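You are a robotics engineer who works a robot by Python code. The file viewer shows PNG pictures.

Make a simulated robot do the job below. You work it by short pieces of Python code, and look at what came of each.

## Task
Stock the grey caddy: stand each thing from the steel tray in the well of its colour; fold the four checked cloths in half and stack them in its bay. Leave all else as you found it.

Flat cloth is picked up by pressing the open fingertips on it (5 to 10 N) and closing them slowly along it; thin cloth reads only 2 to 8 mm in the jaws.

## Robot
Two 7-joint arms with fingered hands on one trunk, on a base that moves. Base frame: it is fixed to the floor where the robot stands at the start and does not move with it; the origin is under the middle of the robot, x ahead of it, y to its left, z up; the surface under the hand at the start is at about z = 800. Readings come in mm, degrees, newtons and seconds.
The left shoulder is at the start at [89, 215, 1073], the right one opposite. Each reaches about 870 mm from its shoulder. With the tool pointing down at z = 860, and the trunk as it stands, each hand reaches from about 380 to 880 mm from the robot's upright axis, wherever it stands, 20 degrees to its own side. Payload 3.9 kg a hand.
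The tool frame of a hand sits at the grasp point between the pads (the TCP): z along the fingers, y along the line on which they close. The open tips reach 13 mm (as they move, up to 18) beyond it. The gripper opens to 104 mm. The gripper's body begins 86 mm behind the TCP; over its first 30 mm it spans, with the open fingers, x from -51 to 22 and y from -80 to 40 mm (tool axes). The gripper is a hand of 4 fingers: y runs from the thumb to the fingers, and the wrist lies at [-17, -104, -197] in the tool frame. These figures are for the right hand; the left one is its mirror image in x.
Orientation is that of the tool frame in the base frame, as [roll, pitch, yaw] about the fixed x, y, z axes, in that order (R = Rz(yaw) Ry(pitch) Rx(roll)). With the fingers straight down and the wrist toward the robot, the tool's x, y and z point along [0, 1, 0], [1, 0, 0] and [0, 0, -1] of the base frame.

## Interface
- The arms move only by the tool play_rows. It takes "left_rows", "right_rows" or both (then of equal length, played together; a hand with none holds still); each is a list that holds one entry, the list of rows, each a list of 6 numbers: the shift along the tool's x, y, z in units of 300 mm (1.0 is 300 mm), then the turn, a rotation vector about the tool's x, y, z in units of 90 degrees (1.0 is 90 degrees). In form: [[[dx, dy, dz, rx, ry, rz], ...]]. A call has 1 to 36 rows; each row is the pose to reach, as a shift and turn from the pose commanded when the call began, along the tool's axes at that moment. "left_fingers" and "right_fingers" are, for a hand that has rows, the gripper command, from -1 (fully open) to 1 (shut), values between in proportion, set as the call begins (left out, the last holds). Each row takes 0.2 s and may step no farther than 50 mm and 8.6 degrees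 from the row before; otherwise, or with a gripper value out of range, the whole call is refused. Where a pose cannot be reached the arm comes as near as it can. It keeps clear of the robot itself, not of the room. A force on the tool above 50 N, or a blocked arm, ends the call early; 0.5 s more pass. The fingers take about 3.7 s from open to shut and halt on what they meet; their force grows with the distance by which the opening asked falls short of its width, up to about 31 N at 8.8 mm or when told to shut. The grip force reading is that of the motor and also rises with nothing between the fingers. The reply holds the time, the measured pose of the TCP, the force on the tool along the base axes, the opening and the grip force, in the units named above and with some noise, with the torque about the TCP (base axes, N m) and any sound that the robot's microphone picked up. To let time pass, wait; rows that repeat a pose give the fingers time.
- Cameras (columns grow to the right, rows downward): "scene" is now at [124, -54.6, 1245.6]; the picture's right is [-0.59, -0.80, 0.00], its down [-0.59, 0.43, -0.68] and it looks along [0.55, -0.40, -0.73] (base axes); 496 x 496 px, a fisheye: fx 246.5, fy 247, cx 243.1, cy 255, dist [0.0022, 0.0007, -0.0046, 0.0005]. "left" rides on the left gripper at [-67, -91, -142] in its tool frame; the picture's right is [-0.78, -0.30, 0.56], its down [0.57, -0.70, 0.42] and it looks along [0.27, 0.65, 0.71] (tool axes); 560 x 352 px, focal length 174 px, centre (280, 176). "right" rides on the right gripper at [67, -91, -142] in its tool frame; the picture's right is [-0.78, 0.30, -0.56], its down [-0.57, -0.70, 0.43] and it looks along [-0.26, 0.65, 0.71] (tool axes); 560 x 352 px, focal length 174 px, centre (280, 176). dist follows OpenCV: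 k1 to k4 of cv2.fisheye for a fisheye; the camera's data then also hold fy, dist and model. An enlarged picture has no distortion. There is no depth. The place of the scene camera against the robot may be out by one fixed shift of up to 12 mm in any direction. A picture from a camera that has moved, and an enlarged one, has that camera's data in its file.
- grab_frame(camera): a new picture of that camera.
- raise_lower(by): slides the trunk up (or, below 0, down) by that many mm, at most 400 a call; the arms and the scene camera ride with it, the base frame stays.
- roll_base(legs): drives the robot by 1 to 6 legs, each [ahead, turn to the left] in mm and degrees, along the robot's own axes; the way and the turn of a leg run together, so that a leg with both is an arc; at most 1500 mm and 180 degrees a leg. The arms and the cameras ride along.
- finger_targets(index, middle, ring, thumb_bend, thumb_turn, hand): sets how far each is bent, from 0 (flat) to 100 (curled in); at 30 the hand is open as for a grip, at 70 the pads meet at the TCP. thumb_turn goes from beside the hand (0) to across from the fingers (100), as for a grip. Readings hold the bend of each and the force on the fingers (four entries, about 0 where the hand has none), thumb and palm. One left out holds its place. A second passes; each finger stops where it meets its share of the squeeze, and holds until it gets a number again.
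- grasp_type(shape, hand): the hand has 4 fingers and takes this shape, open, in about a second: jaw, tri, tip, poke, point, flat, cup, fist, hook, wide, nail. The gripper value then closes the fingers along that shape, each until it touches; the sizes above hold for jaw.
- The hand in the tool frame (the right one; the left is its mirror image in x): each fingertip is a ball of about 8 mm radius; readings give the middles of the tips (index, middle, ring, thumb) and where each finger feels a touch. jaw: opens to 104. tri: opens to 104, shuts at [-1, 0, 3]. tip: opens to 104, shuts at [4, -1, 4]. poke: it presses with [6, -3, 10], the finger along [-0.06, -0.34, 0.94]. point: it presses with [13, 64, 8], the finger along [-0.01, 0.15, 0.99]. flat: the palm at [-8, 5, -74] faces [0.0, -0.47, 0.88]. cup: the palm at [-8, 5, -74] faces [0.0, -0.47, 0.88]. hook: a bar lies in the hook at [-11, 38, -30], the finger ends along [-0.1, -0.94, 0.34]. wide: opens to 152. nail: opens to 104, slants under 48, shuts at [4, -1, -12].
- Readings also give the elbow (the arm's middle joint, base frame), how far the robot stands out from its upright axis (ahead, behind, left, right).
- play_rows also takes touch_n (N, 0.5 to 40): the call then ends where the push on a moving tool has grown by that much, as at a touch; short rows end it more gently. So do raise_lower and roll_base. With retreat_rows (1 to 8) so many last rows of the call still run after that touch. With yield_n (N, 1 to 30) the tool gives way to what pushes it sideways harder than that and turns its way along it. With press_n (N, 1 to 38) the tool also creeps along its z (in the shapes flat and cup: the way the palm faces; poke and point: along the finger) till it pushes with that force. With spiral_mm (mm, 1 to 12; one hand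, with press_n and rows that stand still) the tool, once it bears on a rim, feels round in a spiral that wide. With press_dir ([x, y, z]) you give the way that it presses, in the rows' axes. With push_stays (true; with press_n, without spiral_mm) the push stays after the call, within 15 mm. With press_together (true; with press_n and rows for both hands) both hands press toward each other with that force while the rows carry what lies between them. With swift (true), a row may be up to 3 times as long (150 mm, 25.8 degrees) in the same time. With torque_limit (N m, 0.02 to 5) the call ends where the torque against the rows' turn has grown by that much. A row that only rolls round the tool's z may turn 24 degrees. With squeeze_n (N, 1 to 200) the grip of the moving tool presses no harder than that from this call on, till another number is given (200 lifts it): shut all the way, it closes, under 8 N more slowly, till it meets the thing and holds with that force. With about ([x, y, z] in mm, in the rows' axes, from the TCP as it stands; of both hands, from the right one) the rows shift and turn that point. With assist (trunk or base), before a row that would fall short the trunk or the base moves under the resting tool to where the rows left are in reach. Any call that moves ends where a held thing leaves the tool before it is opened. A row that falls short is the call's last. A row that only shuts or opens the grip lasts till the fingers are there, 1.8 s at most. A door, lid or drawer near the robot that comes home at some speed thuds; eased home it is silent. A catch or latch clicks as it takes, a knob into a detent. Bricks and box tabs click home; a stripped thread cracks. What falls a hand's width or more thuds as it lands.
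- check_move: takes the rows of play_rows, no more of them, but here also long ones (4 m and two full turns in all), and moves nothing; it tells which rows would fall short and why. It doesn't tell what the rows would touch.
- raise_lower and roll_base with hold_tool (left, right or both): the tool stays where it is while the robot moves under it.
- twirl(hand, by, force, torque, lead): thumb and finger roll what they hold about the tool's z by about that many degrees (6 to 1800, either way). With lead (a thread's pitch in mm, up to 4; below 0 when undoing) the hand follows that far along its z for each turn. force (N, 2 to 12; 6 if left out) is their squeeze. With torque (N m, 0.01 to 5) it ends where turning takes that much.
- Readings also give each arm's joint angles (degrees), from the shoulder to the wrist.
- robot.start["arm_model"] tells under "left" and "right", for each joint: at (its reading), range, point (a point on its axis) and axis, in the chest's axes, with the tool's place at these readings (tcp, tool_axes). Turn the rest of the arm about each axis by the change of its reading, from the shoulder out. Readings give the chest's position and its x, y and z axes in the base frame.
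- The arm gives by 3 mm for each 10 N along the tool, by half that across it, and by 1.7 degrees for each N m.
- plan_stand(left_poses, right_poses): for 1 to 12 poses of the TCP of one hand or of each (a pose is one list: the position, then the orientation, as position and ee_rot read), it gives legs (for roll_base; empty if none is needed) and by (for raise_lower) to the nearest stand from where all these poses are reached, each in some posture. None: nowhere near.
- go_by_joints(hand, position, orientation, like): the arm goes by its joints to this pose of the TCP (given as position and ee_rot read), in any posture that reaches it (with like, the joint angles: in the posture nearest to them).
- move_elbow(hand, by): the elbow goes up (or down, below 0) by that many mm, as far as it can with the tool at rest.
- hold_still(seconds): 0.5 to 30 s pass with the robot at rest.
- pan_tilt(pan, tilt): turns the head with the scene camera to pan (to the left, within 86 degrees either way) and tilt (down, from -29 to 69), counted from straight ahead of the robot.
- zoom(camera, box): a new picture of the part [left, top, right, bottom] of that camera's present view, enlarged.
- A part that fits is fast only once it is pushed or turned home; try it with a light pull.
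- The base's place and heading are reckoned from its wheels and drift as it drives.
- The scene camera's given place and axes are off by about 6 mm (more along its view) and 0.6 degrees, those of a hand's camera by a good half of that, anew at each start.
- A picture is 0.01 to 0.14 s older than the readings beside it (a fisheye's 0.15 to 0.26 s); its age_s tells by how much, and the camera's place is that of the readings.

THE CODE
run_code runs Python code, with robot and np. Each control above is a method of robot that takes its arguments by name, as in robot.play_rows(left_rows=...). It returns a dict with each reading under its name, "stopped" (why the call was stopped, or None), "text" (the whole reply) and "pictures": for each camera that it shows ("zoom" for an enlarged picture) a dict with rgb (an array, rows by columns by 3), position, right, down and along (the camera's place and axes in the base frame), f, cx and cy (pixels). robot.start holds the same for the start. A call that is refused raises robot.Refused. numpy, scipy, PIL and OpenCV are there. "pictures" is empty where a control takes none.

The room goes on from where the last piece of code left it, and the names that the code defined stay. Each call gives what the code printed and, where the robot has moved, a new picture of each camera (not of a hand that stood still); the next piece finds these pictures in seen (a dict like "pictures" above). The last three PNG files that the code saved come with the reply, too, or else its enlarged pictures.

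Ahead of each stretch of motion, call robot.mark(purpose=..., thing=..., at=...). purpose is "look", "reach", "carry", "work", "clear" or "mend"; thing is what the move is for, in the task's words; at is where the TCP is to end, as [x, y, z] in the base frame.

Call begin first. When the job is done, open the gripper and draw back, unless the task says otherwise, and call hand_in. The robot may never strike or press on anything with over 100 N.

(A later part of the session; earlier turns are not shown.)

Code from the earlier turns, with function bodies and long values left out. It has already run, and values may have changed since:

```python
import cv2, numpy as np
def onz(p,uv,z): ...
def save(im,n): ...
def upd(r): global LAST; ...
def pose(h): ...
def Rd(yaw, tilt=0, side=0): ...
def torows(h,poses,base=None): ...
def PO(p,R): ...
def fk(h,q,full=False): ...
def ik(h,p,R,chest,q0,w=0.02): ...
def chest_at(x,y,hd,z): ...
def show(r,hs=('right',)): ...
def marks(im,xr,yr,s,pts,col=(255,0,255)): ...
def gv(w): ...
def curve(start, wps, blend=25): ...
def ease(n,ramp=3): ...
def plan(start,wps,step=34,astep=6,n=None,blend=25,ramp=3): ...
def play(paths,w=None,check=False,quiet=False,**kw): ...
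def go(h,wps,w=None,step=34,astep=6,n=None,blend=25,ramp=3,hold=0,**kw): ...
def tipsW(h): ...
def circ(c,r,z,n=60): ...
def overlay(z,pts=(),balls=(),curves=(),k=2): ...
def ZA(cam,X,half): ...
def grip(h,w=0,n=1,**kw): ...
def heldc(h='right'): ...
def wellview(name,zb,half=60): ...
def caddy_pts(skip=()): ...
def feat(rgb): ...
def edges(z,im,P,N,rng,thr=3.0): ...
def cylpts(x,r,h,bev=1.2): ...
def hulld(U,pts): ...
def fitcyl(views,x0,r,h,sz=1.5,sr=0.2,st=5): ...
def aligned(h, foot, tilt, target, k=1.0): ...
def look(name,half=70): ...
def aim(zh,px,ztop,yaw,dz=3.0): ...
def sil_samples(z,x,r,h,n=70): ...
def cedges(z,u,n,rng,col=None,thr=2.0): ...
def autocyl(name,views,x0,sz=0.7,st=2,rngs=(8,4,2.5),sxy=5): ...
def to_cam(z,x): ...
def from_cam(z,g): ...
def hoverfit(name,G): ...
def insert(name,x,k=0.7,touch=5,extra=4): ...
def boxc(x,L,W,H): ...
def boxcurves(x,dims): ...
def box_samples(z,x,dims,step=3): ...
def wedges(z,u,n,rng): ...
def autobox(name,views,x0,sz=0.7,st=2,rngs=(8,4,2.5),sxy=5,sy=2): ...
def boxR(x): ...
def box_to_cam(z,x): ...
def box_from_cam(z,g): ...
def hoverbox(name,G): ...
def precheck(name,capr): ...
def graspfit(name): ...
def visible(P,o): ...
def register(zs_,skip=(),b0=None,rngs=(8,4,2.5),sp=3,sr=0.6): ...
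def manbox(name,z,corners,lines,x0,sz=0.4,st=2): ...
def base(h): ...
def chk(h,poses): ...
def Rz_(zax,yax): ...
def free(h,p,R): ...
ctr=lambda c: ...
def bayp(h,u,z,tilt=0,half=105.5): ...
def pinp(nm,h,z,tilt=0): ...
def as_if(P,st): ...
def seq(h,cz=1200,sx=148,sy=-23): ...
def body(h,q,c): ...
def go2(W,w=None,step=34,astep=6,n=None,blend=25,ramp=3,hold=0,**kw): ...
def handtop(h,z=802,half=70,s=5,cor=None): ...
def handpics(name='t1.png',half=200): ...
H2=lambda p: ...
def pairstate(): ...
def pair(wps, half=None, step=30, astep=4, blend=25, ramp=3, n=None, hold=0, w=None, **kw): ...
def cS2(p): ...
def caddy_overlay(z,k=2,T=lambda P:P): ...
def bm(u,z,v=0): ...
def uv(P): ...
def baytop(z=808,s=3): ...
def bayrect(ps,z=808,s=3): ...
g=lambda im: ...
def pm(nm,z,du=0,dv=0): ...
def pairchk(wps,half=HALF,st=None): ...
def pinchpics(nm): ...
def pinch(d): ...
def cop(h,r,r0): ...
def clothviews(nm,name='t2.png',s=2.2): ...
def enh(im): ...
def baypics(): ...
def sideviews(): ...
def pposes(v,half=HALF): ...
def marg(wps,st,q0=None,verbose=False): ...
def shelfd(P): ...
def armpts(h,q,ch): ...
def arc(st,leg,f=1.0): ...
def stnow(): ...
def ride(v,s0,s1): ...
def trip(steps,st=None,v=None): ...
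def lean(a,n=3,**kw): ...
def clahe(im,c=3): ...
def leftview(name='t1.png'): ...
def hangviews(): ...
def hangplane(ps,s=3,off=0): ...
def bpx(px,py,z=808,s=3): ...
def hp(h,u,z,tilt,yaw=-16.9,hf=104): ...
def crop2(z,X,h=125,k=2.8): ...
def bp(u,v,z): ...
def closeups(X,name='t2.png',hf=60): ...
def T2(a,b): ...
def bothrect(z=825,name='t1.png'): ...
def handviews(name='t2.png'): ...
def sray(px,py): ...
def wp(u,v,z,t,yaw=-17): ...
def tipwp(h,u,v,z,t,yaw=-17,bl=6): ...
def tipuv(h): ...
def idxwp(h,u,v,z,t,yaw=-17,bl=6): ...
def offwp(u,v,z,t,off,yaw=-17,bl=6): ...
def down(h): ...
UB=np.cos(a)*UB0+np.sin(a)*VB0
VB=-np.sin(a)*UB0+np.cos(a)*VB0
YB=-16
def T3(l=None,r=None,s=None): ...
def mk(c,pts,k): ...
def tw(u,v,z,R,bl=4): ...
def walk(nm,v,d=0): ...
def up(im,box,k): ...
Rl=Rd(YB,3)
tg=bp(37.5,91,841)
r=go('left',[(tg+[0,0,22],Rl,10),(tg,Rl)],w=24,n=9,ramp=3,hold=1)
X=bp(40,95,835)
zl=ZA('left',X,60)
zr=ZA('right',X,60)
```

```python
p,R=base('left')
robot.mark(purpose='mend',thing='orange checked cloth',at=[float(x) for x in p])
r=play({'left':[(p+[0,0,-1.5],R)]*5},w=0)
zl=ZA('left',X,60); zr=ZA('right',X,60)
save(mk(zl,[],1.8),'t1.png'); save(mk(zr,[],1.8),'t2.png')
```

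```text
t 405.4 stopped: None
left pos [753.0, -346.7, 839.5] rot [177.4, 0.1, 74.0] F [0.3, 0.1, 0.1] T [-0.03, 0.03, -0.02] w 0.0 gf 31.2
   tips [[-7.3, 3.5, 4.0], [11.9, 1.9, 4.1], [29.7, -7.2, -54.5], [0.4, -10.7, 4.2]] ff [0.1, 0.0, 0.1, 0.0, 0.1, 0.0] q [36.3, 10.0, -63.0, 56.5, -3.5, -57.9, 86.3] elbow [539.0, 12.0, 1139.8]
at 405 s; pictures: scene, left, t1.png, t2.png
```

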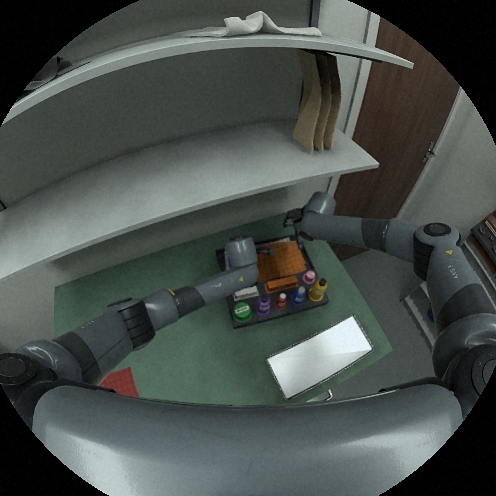

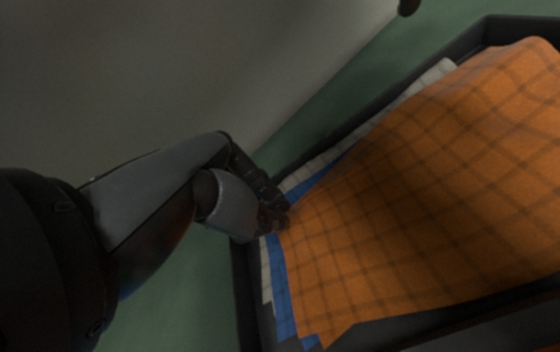

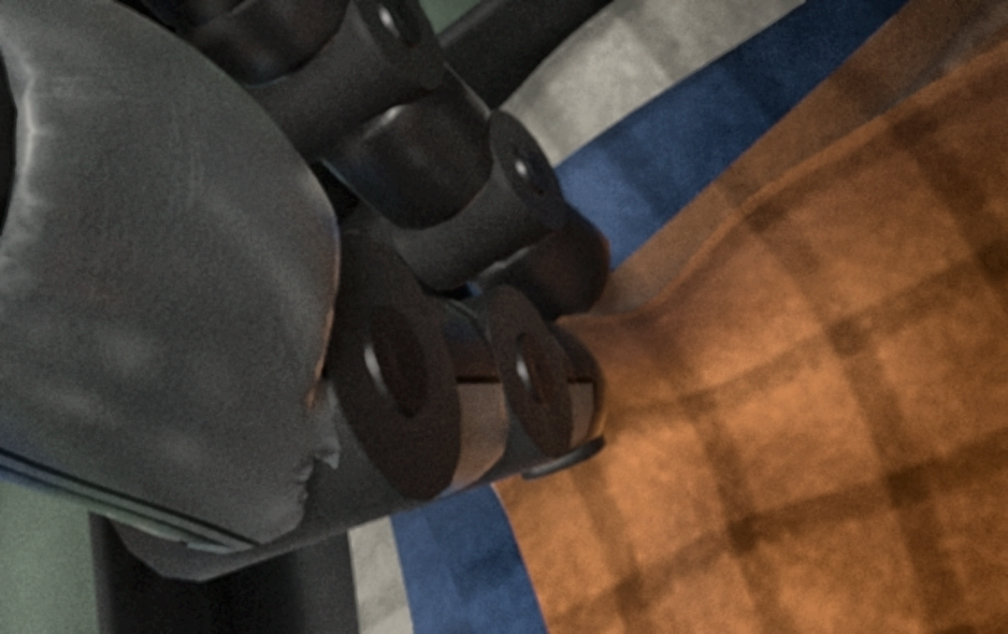

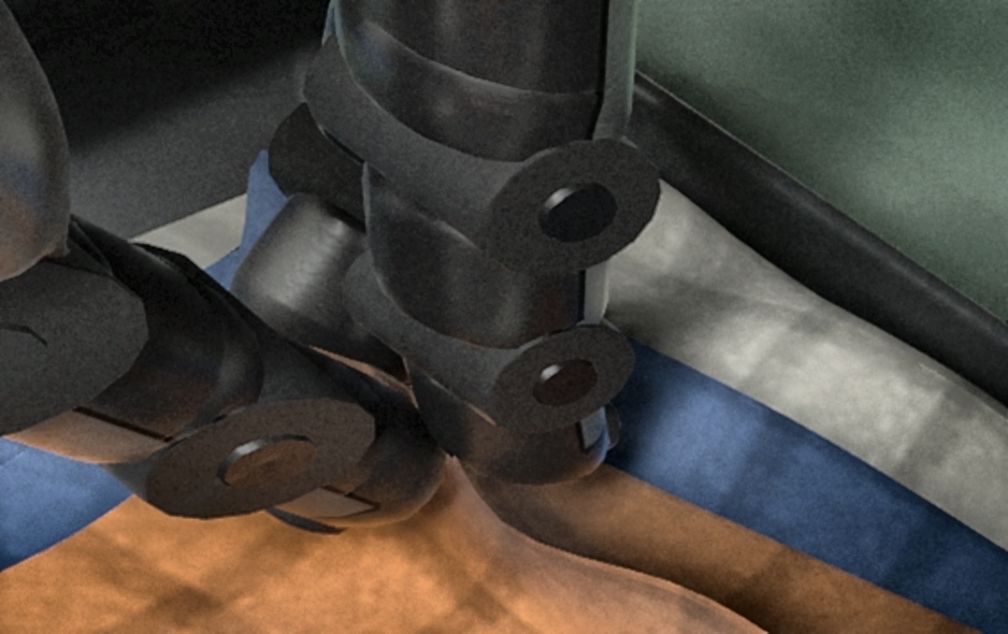

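```python
p,R=base('left')
t_=p+36*VB+2*UB+[0,0,2]
robot.mark(purpose='mend',thing='orange checked cloth',at=[float(x) for x in t_])
r=go('left',[(p+12*VB+[0,0,5],R,8),(t_,R)],n=9,ramp=3,hold=1)
save(baytop(),'t1.png'); bothrect(808,'t2.png')
```

```text
t 407.6 stopped: None
left pos [765.5, -313.1, 841.4] rot [177.3, 0.1, 74.0] F [0.3, -0.1, -0.2] T [-0.03, 0.03, -0.02] w 0.0 gf 31.6
   tips [[-7.2, 3.5, 3.4], [10.8, 1.2, 3.3], [30.6, -6.4, -64.2], [1.6, -8.8, 2.8]] ff [0.0, 0.1, 0.1, 0.0, 0.1, 0.1] q [32.8, 15.9, -61.1, 63.9, -3.9, -58.4, 84.3] elbow [545.0, 45.9, 1134.9]
at 409 s; pictures: scene, left, t1.png, t2.png
```

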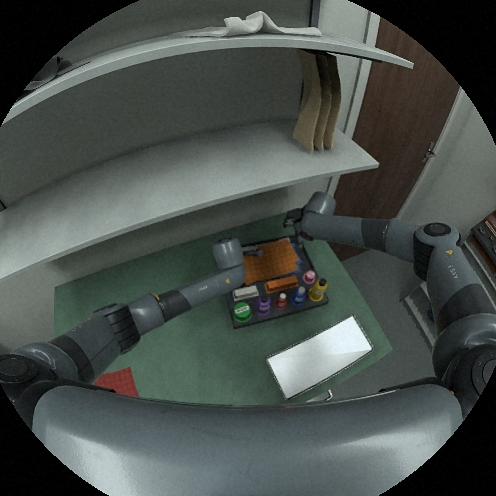

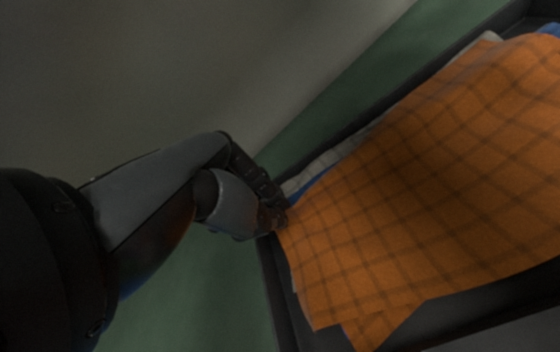

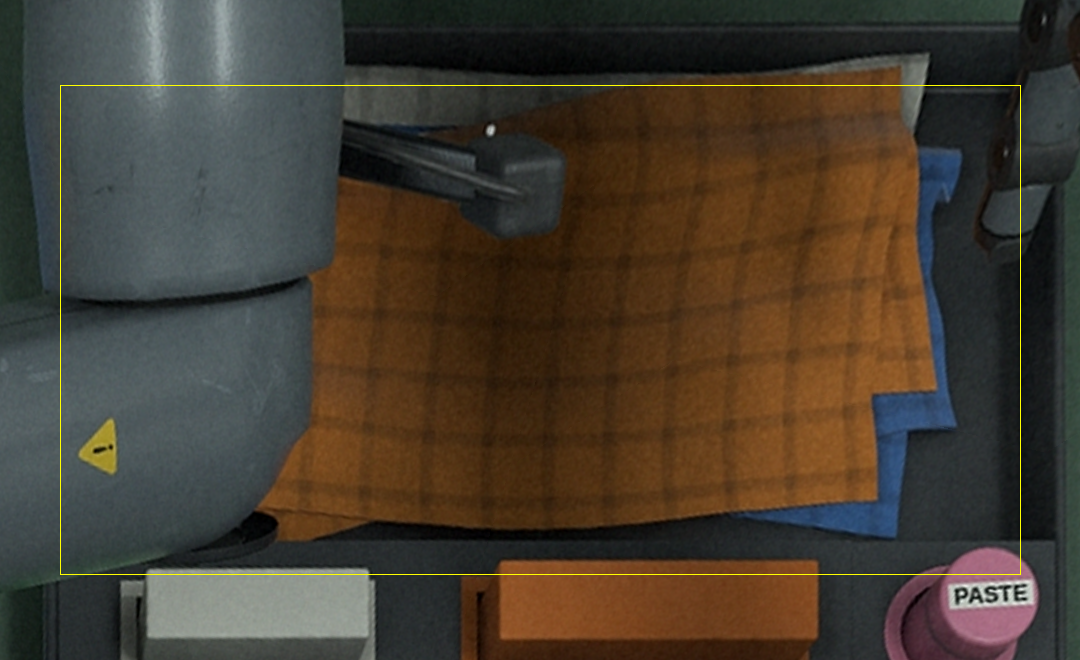

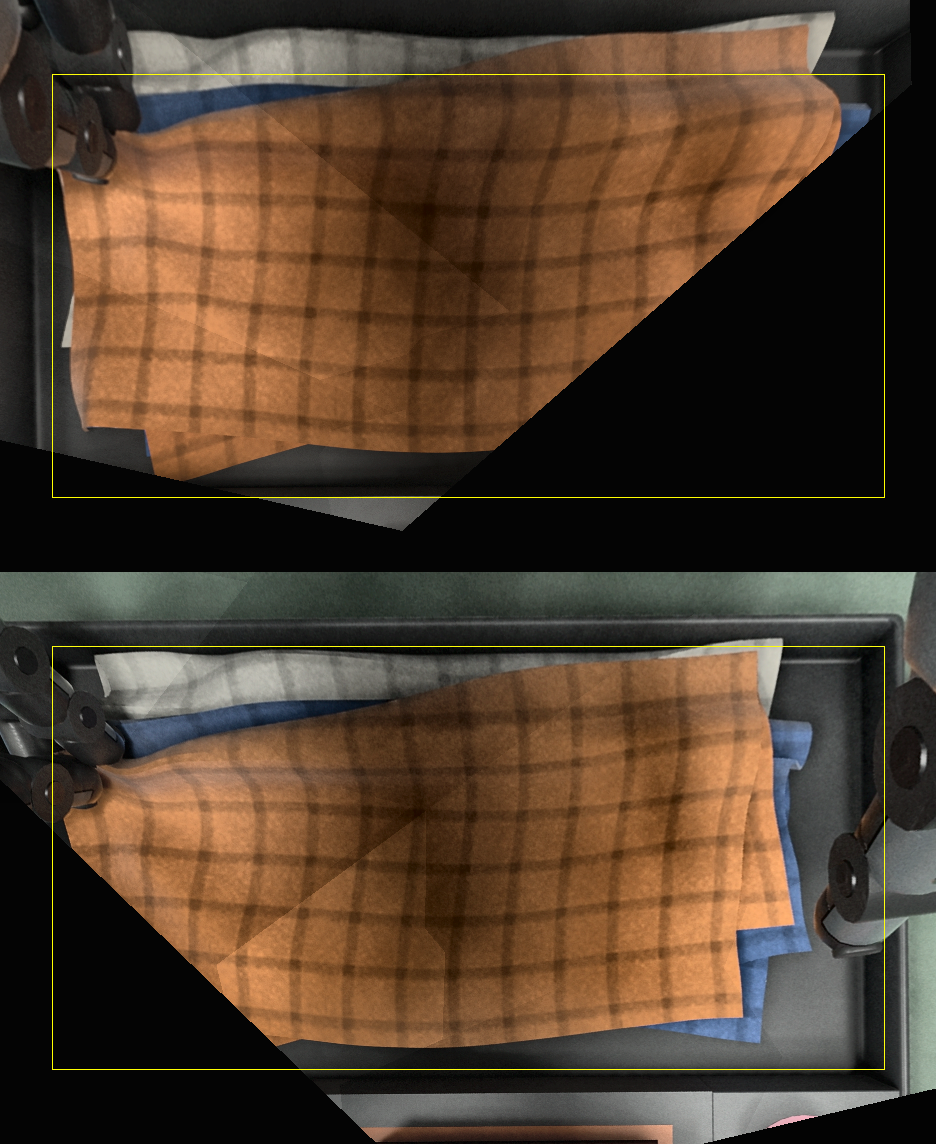

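```python
Rr=Rd(-30,-33); IXP=np.array([13,62.7,0.4])
pr=bp(-19,-120,850)-Rr@IXP
robot.mark(purpose='mend',thing='blue checked cloth',at=[float(x) for x in pr])
r=go('right',[(pr,Rr)],step=26,astep=6,quiet=True)
r=upd(robot.grasp_type(shape='point',hand='right')); print(r['right_fingertips'],r['right_bend'])
pr=bp(-19,-120,820)-Rr@IXP
r=go('right',[(pr,Rr)],n=5,ramp=2,hold=2)
print([uv(t) for t in tipsW('right')], r.get('right_mean force'),r['right_bend'])
X=tipsW('right')[0]*[1,1,0]+[0,0,803]
zl=ZA('left',X,80); zr=ZA('right',X,60); zs=cS2(ZA('scene',X,41))
save(mk(zr,[X],1.8),'t1.png'); save(mk(zs,[X],2),'t2.png')
```

```text
[[13.2, 64.5, -0.7], [-11.4, -6.9, -50.8], [-29.8, -10.9, -56.3], [21.5, 32.7, -26.9]] [28.0, 96.0, 97.0, 94.0, 83.0]
t 414.7 stopped: None
right pos [588.7, -520.7, 854.3] rot [-147.0, 0.1, 60.1] F [-0.4, -0.9, 0.5] T [0.13, -0.06, -0.01] w 0.0 gf 0.1
   tips [[12.6, 62.7, -0.2], [-11.2, -6.8, -55.8], [-30.2, -10.0, -61.0], [18.5, 29.6, -26.0]] ff [0.0, 0.0, 0.0, 0.0, 0.0, 0.0] q [61.6, 42.4, -94.4, 70.6, 79.6, -51.2, 45.9] elbow [307.9, -522.3, 1276.8]
[array([ -19.3, -121.5,  820.3]), array([ -52.2, -137.7,  904.8]), array([ -56.6, -156.2,  911. ]), array([ -31.1, -112.4,  860. ])] [-0.49, -0.91, 0.36] [29.0, 100.0, 100.0, 100.0, 88.0]
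at 415 s; pictures: scene, right, t1.png, t2.png
```

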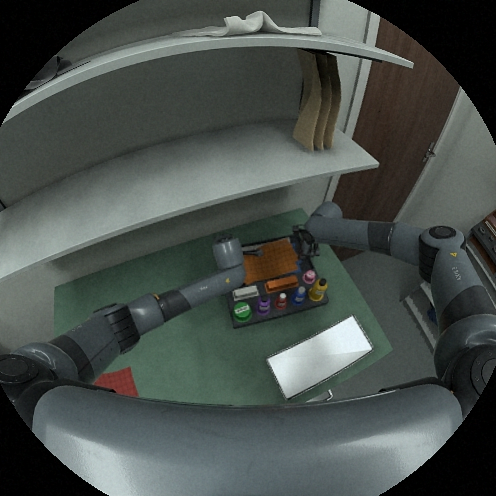

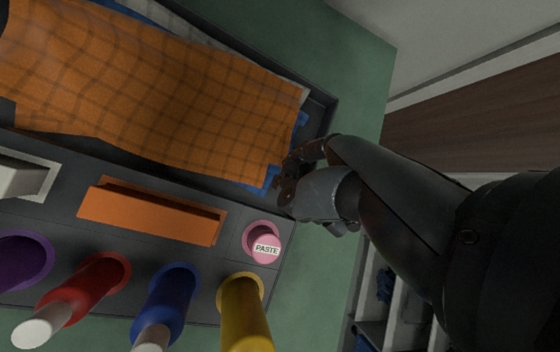

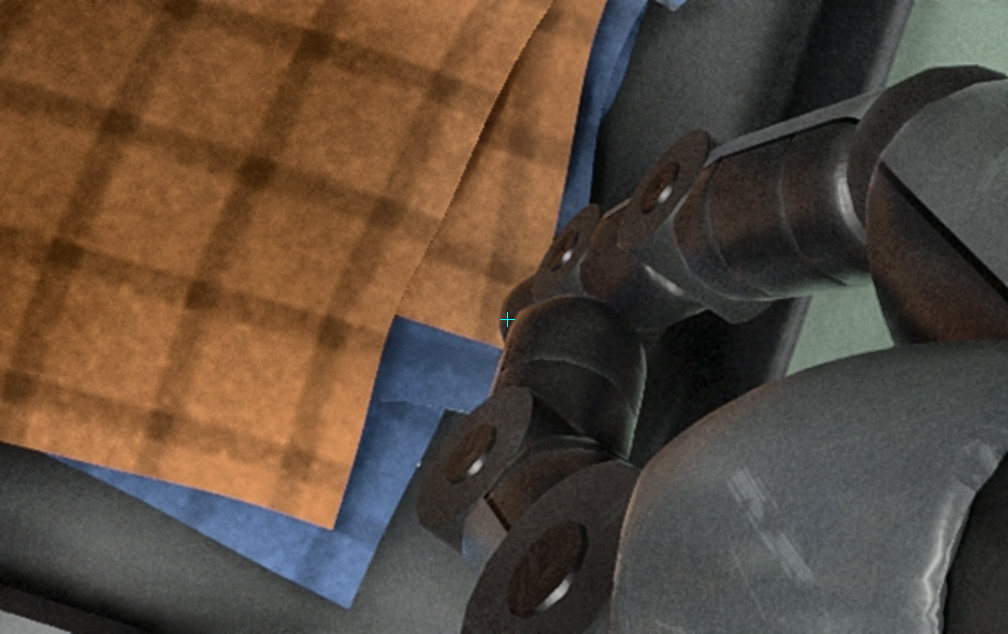

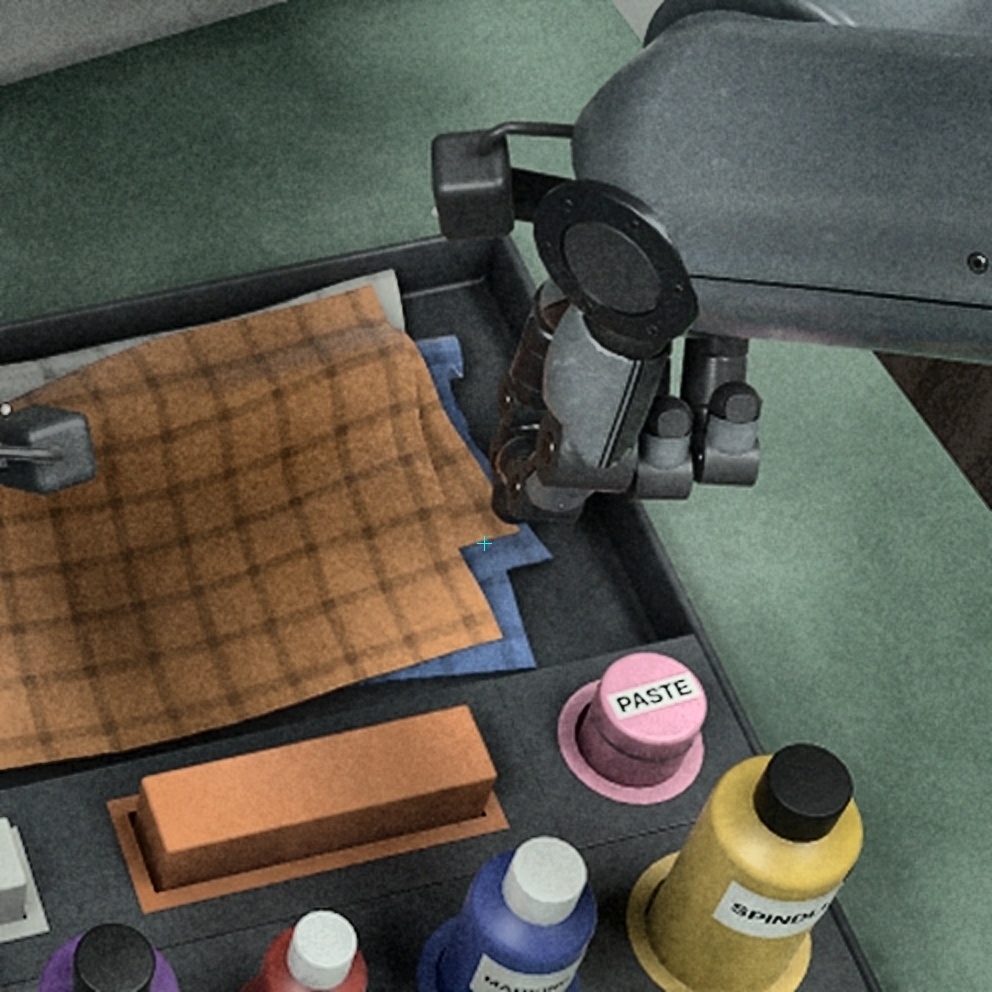

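```python
p,R=base('right')
p0=p+2*VB+1*UB+[0,0,-8.5]
robot.mark(purpose='mend',thing='blue checked cloth',at=[float(x) for x in p0-18*UB])
r=go('right',[(p0,R)],n=3,ramp=1,quiet=True)
t_=p0-19*UB+2*VB
ps=[(p0,R)]*4+plan((p0,R),[(t_,R)],n=6,ramp=2)
r=play({'right':ps},press_n=2.5,press_dir=down('right'))
print([uv(t) for t in tipsW('right')])
X=bp(-25,-118,805)
zr=ZA('right',X,70); zs=cS2(ZA('scene',X,41))
save(mk(zr,[],1.8),'t1.png'); save(baytop(),'t2.png'); bothrect(808,'t3.png')
```

```text
t 417.9 stopped: None
right pos [572.9, -511.6, 845.4] rot [-146.9, 0.0, 59.7] F [0.2, -1.5, 2.4] T [0.07, -0.23, -0.04] w 96.0 gf 0.0
   tips [[13.1, 62.3, -0.3], [-11.2, -6.8, -55.8], [-30.2, -10.0, -61.0], [18.5, 29.6, -26.0]] ff [0.0, 0.1, 0.0, 0.1, 0.1, 0.0] q [60.1, 44.4, -94.9, 74.7, 76.6, -50.1, 49.5] elbow [296.9, -528.2, 1274.9]
[array([ -37.2, -116.9,  811.6]), array([ -69.9, -133.5,  895.9]), array([ -74.5, -152. ,  902. ]), array([ -48.7, -108.3,  851. ])]
at 418 s; pictures: scene, right, t1.png, t2.png, t3.png
```

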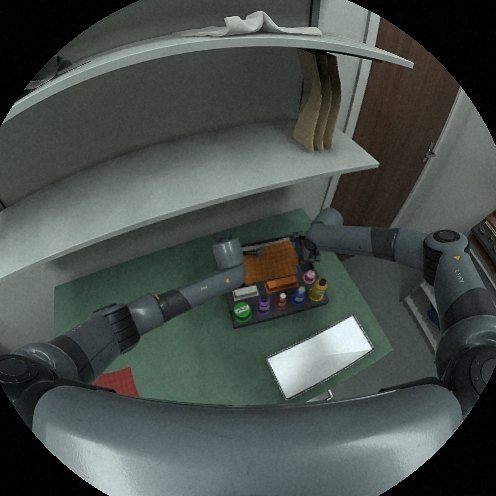

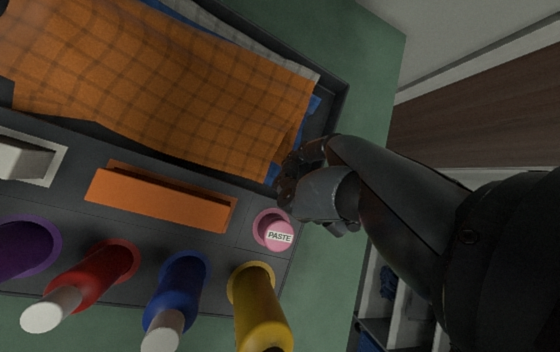

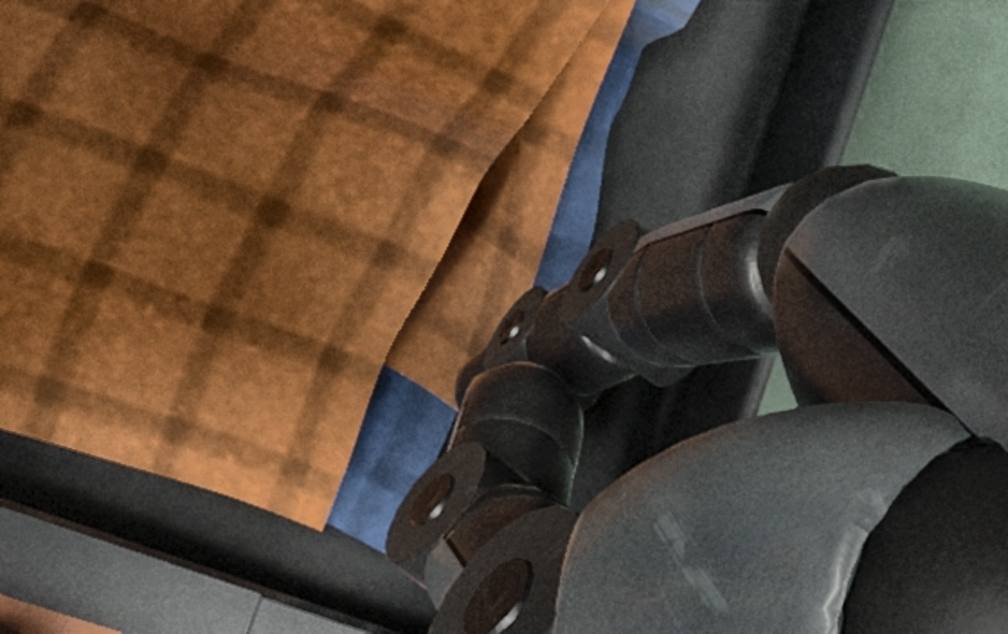

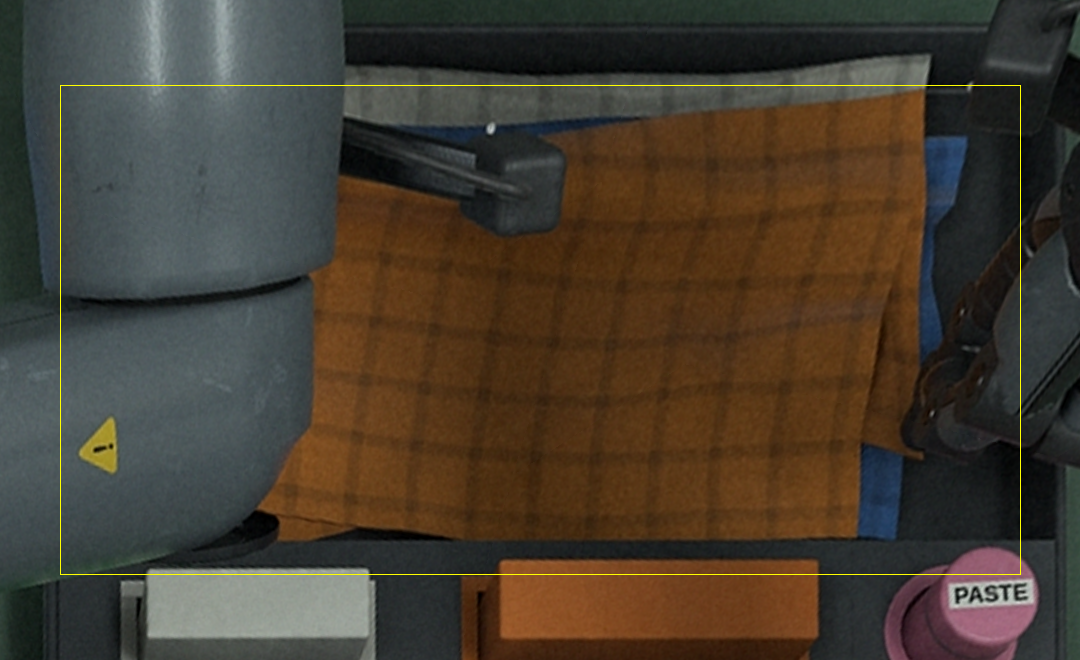

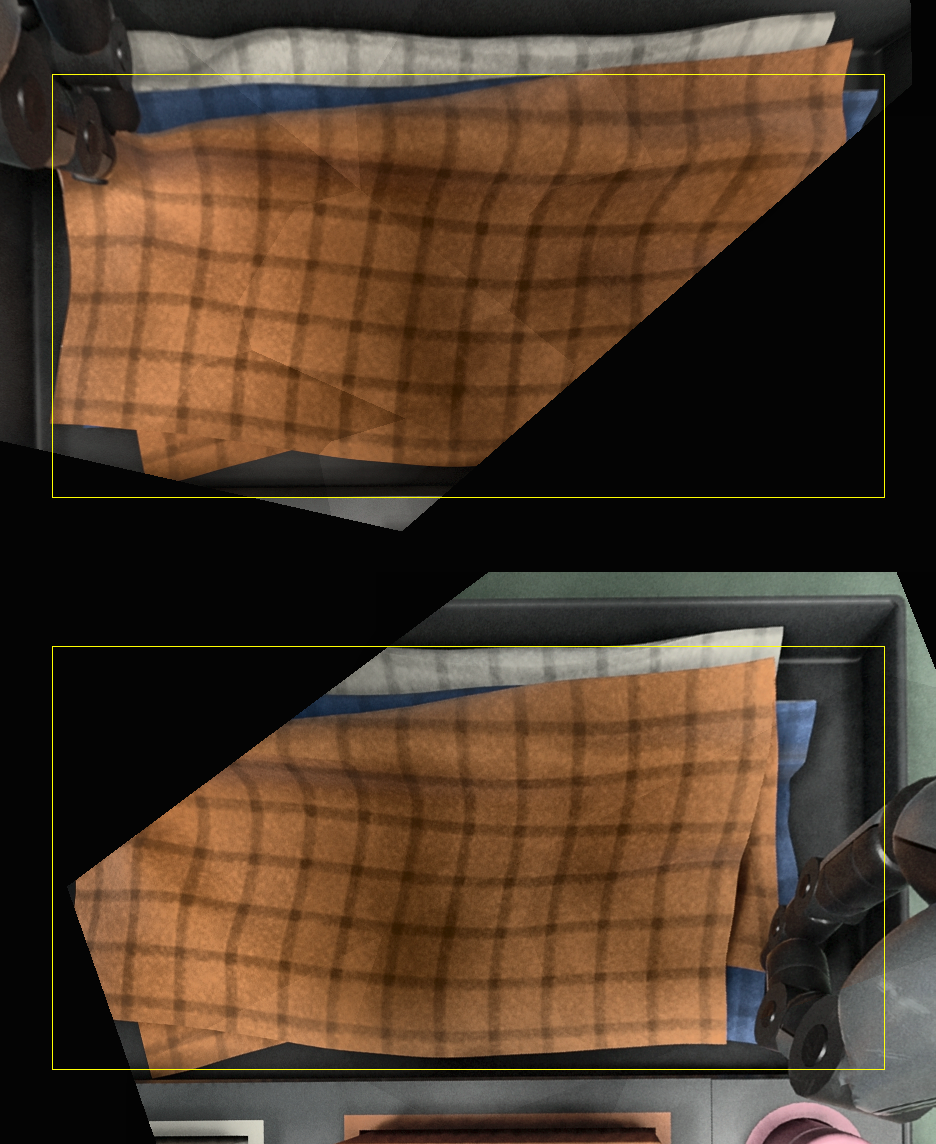

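```python
IXP=np.array([13,62.5,0.])
p,R=base('right'); tip=p+R@IXP
R2=Rd(-30,-42); t2=tip-16*UB+0.5*VB
robot.mark(purpose='mend',thing='orange checked cloth',at=[float(x) for x in t2-R2@IXP])
ps=[(q-Rq@IXP,Rq) for q,Rq in plan((tip,R),[(t2,R2)],n=7,ramp=2)]
r=play({'right':ps},press_n=2.5,press_dir=down('right'))
print([uv(t) for t in tipsW('right')])
X=bp(-40,-118,805)
zr=ZA('right',X,80); zs=cS2(ZA('scene',X,41))
save(mk(zr,[],1.8),'t1.png'); save(baytop(),'t2.png'); bothrect(808,'t3.png')
```

```text
t 419.8 stopped: None
right pos [563.6, -510.6, 852.0] rot [-138.5, -0.1, 60.3] F [0.8, -2.4, 3.6] T [0.05, -0.3, -0.09] w 0.0 gf 0.1
   tips [[13.1, 63.3, 0.4], [-11.2, -6.8, -55.8], [-30.2, -10.0, -61.0], [18.5, 29.6, -26.0]] ff [0.0, 0.0, 0.1, 0.0, 0.0, 0.0] q [60.6, 40.4, -92.1, 66.7, 86.9, -58.5, 39.1] elbow [312.0, -516.1, 1269.1]
[array([ -51.4, -116.6,  809.8]), array([ -72.1, -136.7,  898.3]), array([ -75.6, -155.4,  904.3]), array([ -57.7, -109.6,  851.9])]
at 420 s; pictures: scene, right, t1.png, t2.png, t3.png
```

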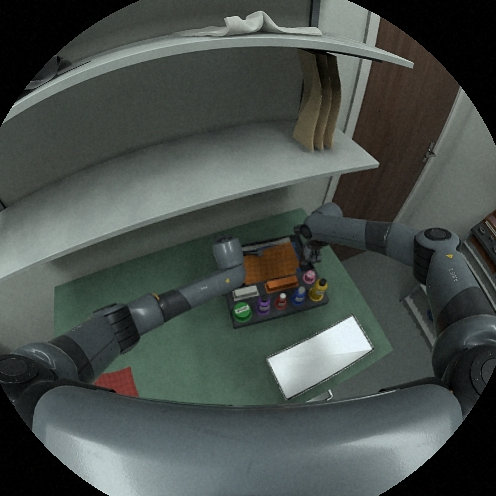

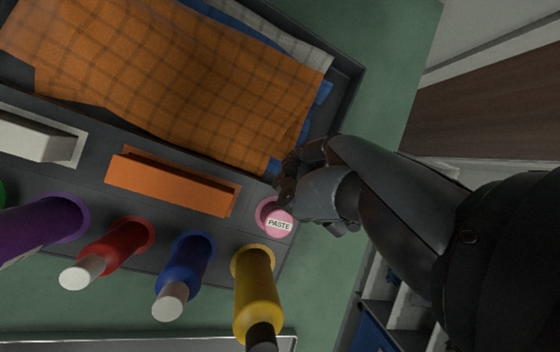

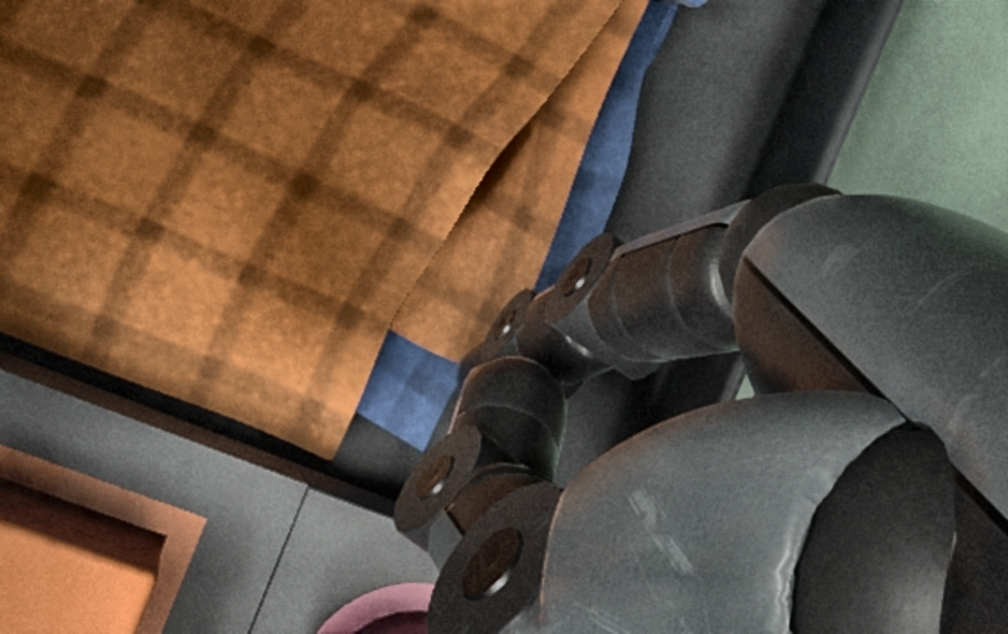

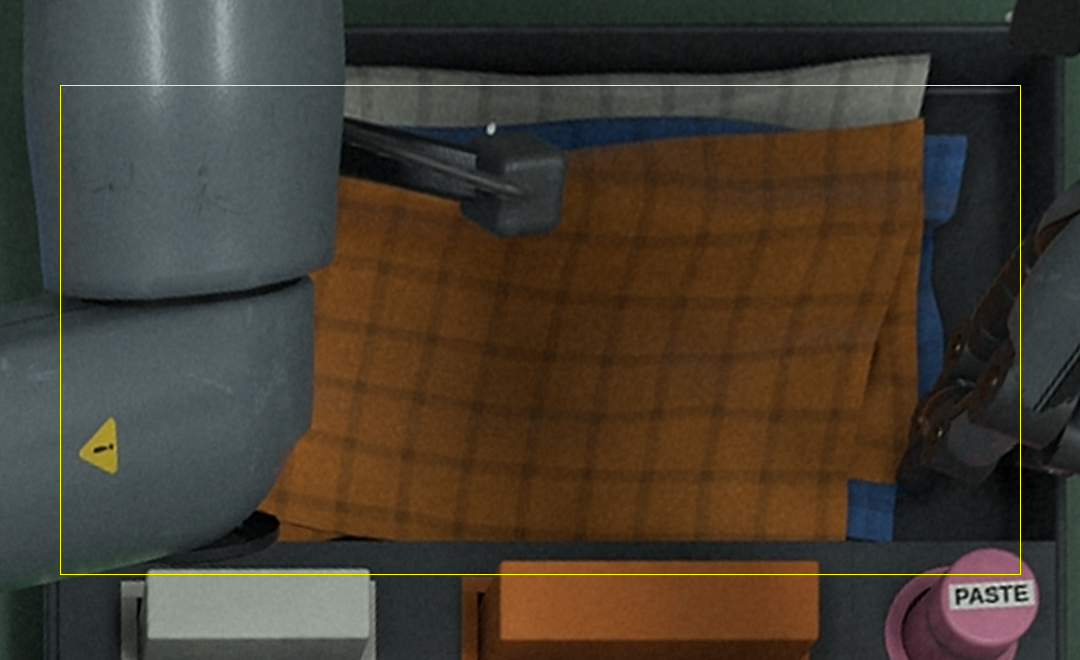

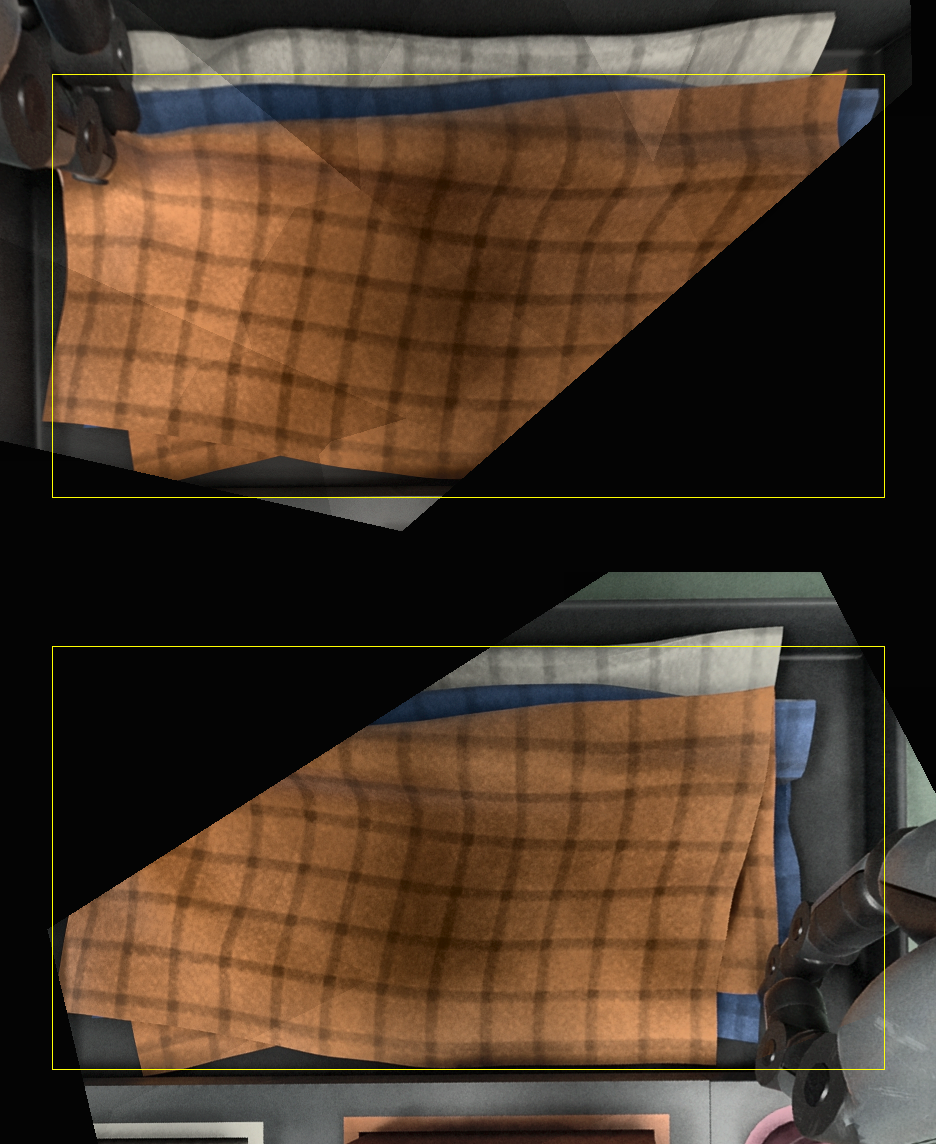

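```python
p,R=base('right'); tip=p+R@IXP
R2=Rd(-30,-36); t2=bp(-28,-127,824)
robot.mark(purpose='mend',thing='blue checked cloth',at=[float(x) for x in t2-R2@IXP])
ps=[(q-Rq@IXP,Rq) for q,Rq in plan((tip,R),[(tip+[0,0,15],R,6),(t2,R2)],n=5,ramp=2)]
r=play({'right':ps+[ps[-1]]})
print([uv(t) for t in tipsW('right')])
X=tipsW('right')[0]*[1,1,0]+[0,0,802]
zr=ZA('right',X,70); zs=cS2(ZA('scene',X,41))
save(mk(zr,[X],1.8),'t1.png'); save(mk(zs,[X],2),'t2.png')
```

```text
t 421.3 stopped: None
right pos [579.7, -524.2, 859.2] rot [-143.3, -0.1, 60.0] F [-0.7, -1.2, 0.6] T [0.17, -0.1, -0.03] w 0.0 gf 0.1
   tips [[11.9, 62.7, 0.2], [-11.2, -6.8, -55.8], [-30.2, -10.0, -61.0], [18.5, 29.6, -26.0]] ff [0.0, 0.0, 0.0, 0.0, 0.1, 0.0] q [61.0, 42.0, -91.8, 68.4, 83.2, -55.4, 41.5] elbow [307.9, -521.0, 1274.0]
[array([ -29.6, -127.4,  821.6]), array([ -56.8, -144.5,  908. ]), array([ -60.9, -163.1,  914. ]), array([ -38.5, -118.4,  862.4])]
at 421 s; pictures: scene, right, t1.png, t2.png
```

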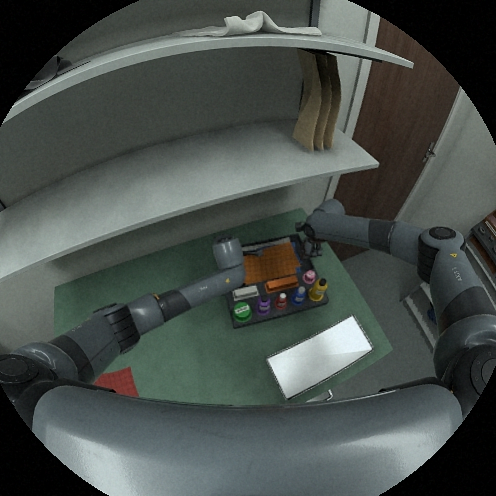

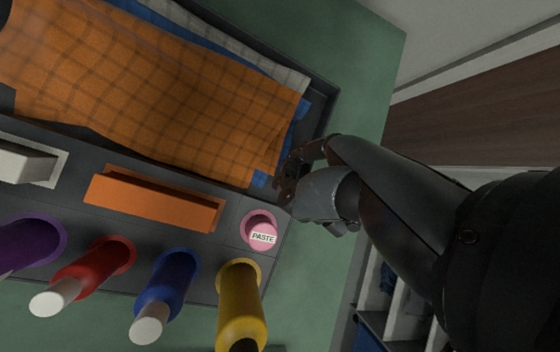

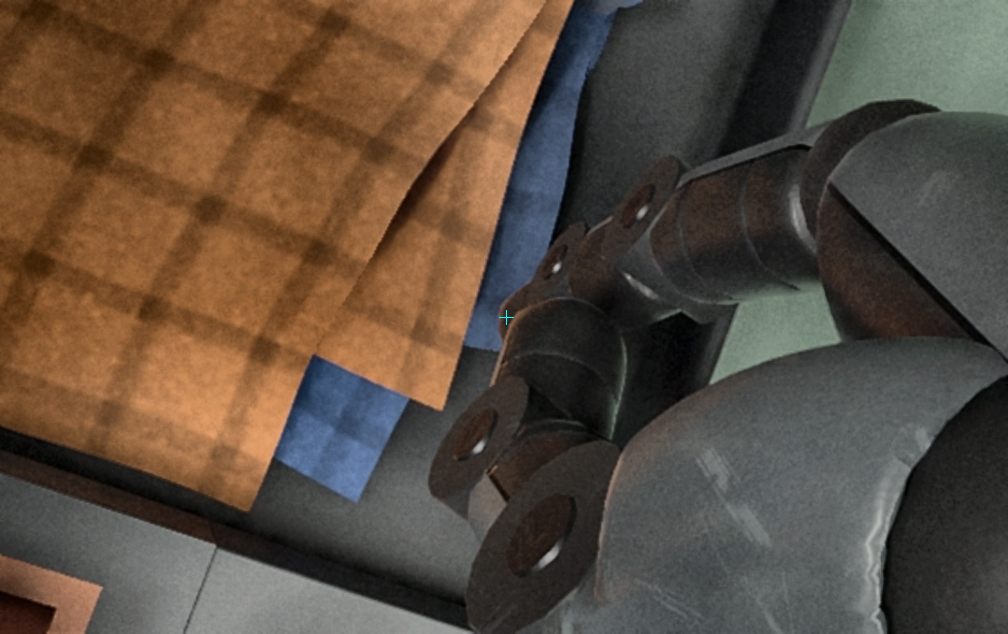

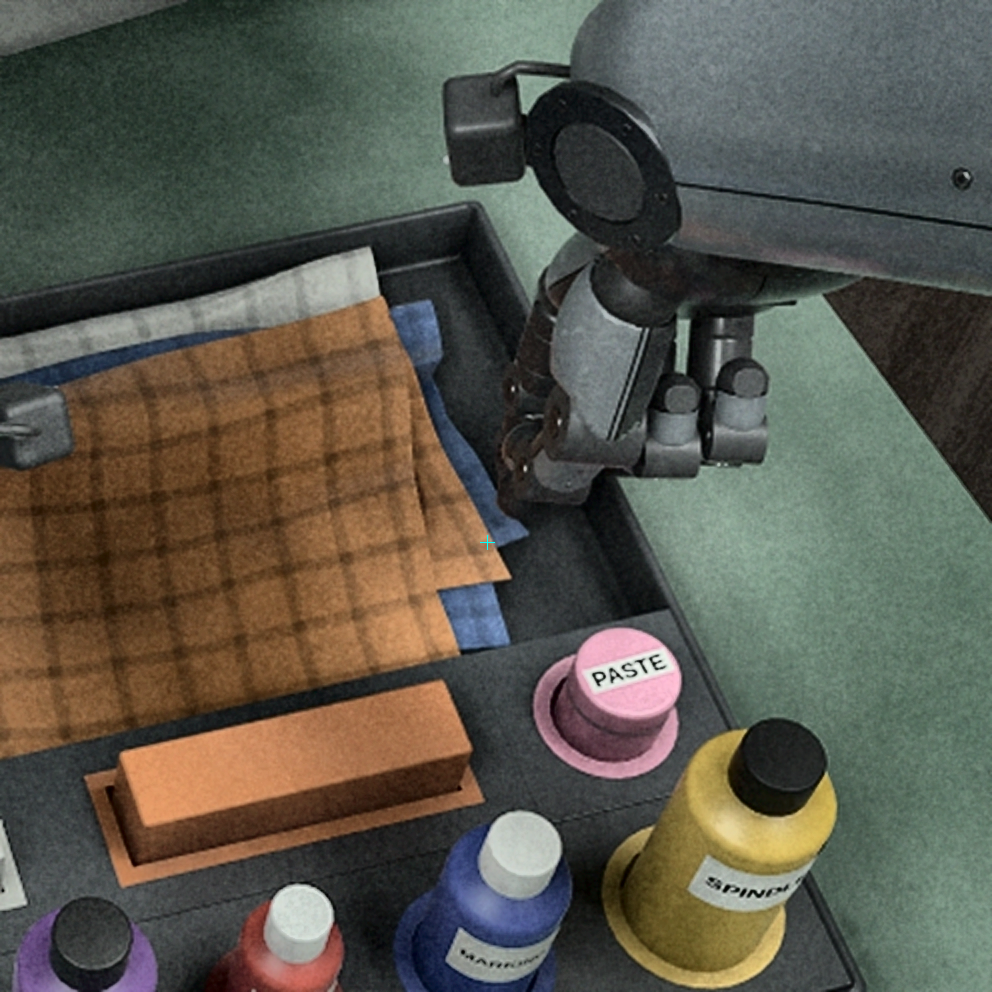

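```python
p,R=base('right'); IXP=np.array([12.6,62.7,0.2])
t0_=bp(-26,-125.5,810.5)
robot.mark(purpose='mend',thing='blue checked cloth',at=[float(x) for x in bp(-46,-124,809)-R@IXP])
r=go('right',[(t0_-R@IXP,R)],n=3,ramp=1,quiet=True)
R2=Rd(-30,-39); t2=t0_-20*UB+1*VB
ps=[(t0_-R@IXP,R)]*4+[(q-Rq@IXP,Rq) for q,Rq in plan((t0_,R),[(t2,R2)],n=7,ramp=2)]
r=play({'right':ps},press_n=2.5,press_dir=down('right'))
print([uv(t) for t in tipsW('right')])
X=bp(-40,-118,805)
zr=ZA('right',X,80); zs=cS2(ZA('scene',X,41))
save(mk(zr,[],1.8),'t1.png'); save(mk(zs,[],2),'t2.png'); bothrect(808,'t3.png')
```

```text
t 425.1 stopped: None
right pos [565.6, -518.5, 848.8] rot [-141.6, 0.1, 60.1] F [0.0, -1.3, 1.6] T [0.1, -0.2, -0.05] w 96.0 gf 0.1
   tips [[13.4, 62.0, 1.4], [-11.2, -6.8, -55.8], [-30.2, -10.0, -61.0], [18.5, 29.6, -26.0]] ff [0.1, 0.0, 0.1, 0.0, 0.0, 0.0] q [59.6, 42.2, -91.8, 68.9, 83.1, -55.8, 41.5] elbow [304.1, -521.1, 1269.1]
[array([ -46.7, -123.8,  809.2]), array([ -70.5, -143.1,  896.8]), array([ -74.4, -161.7,  902.9]), array([ -53.6, -116.7,  850.8])]
at 425 s; pictures: scene, right, t1.png, t2.png, t3.png
```

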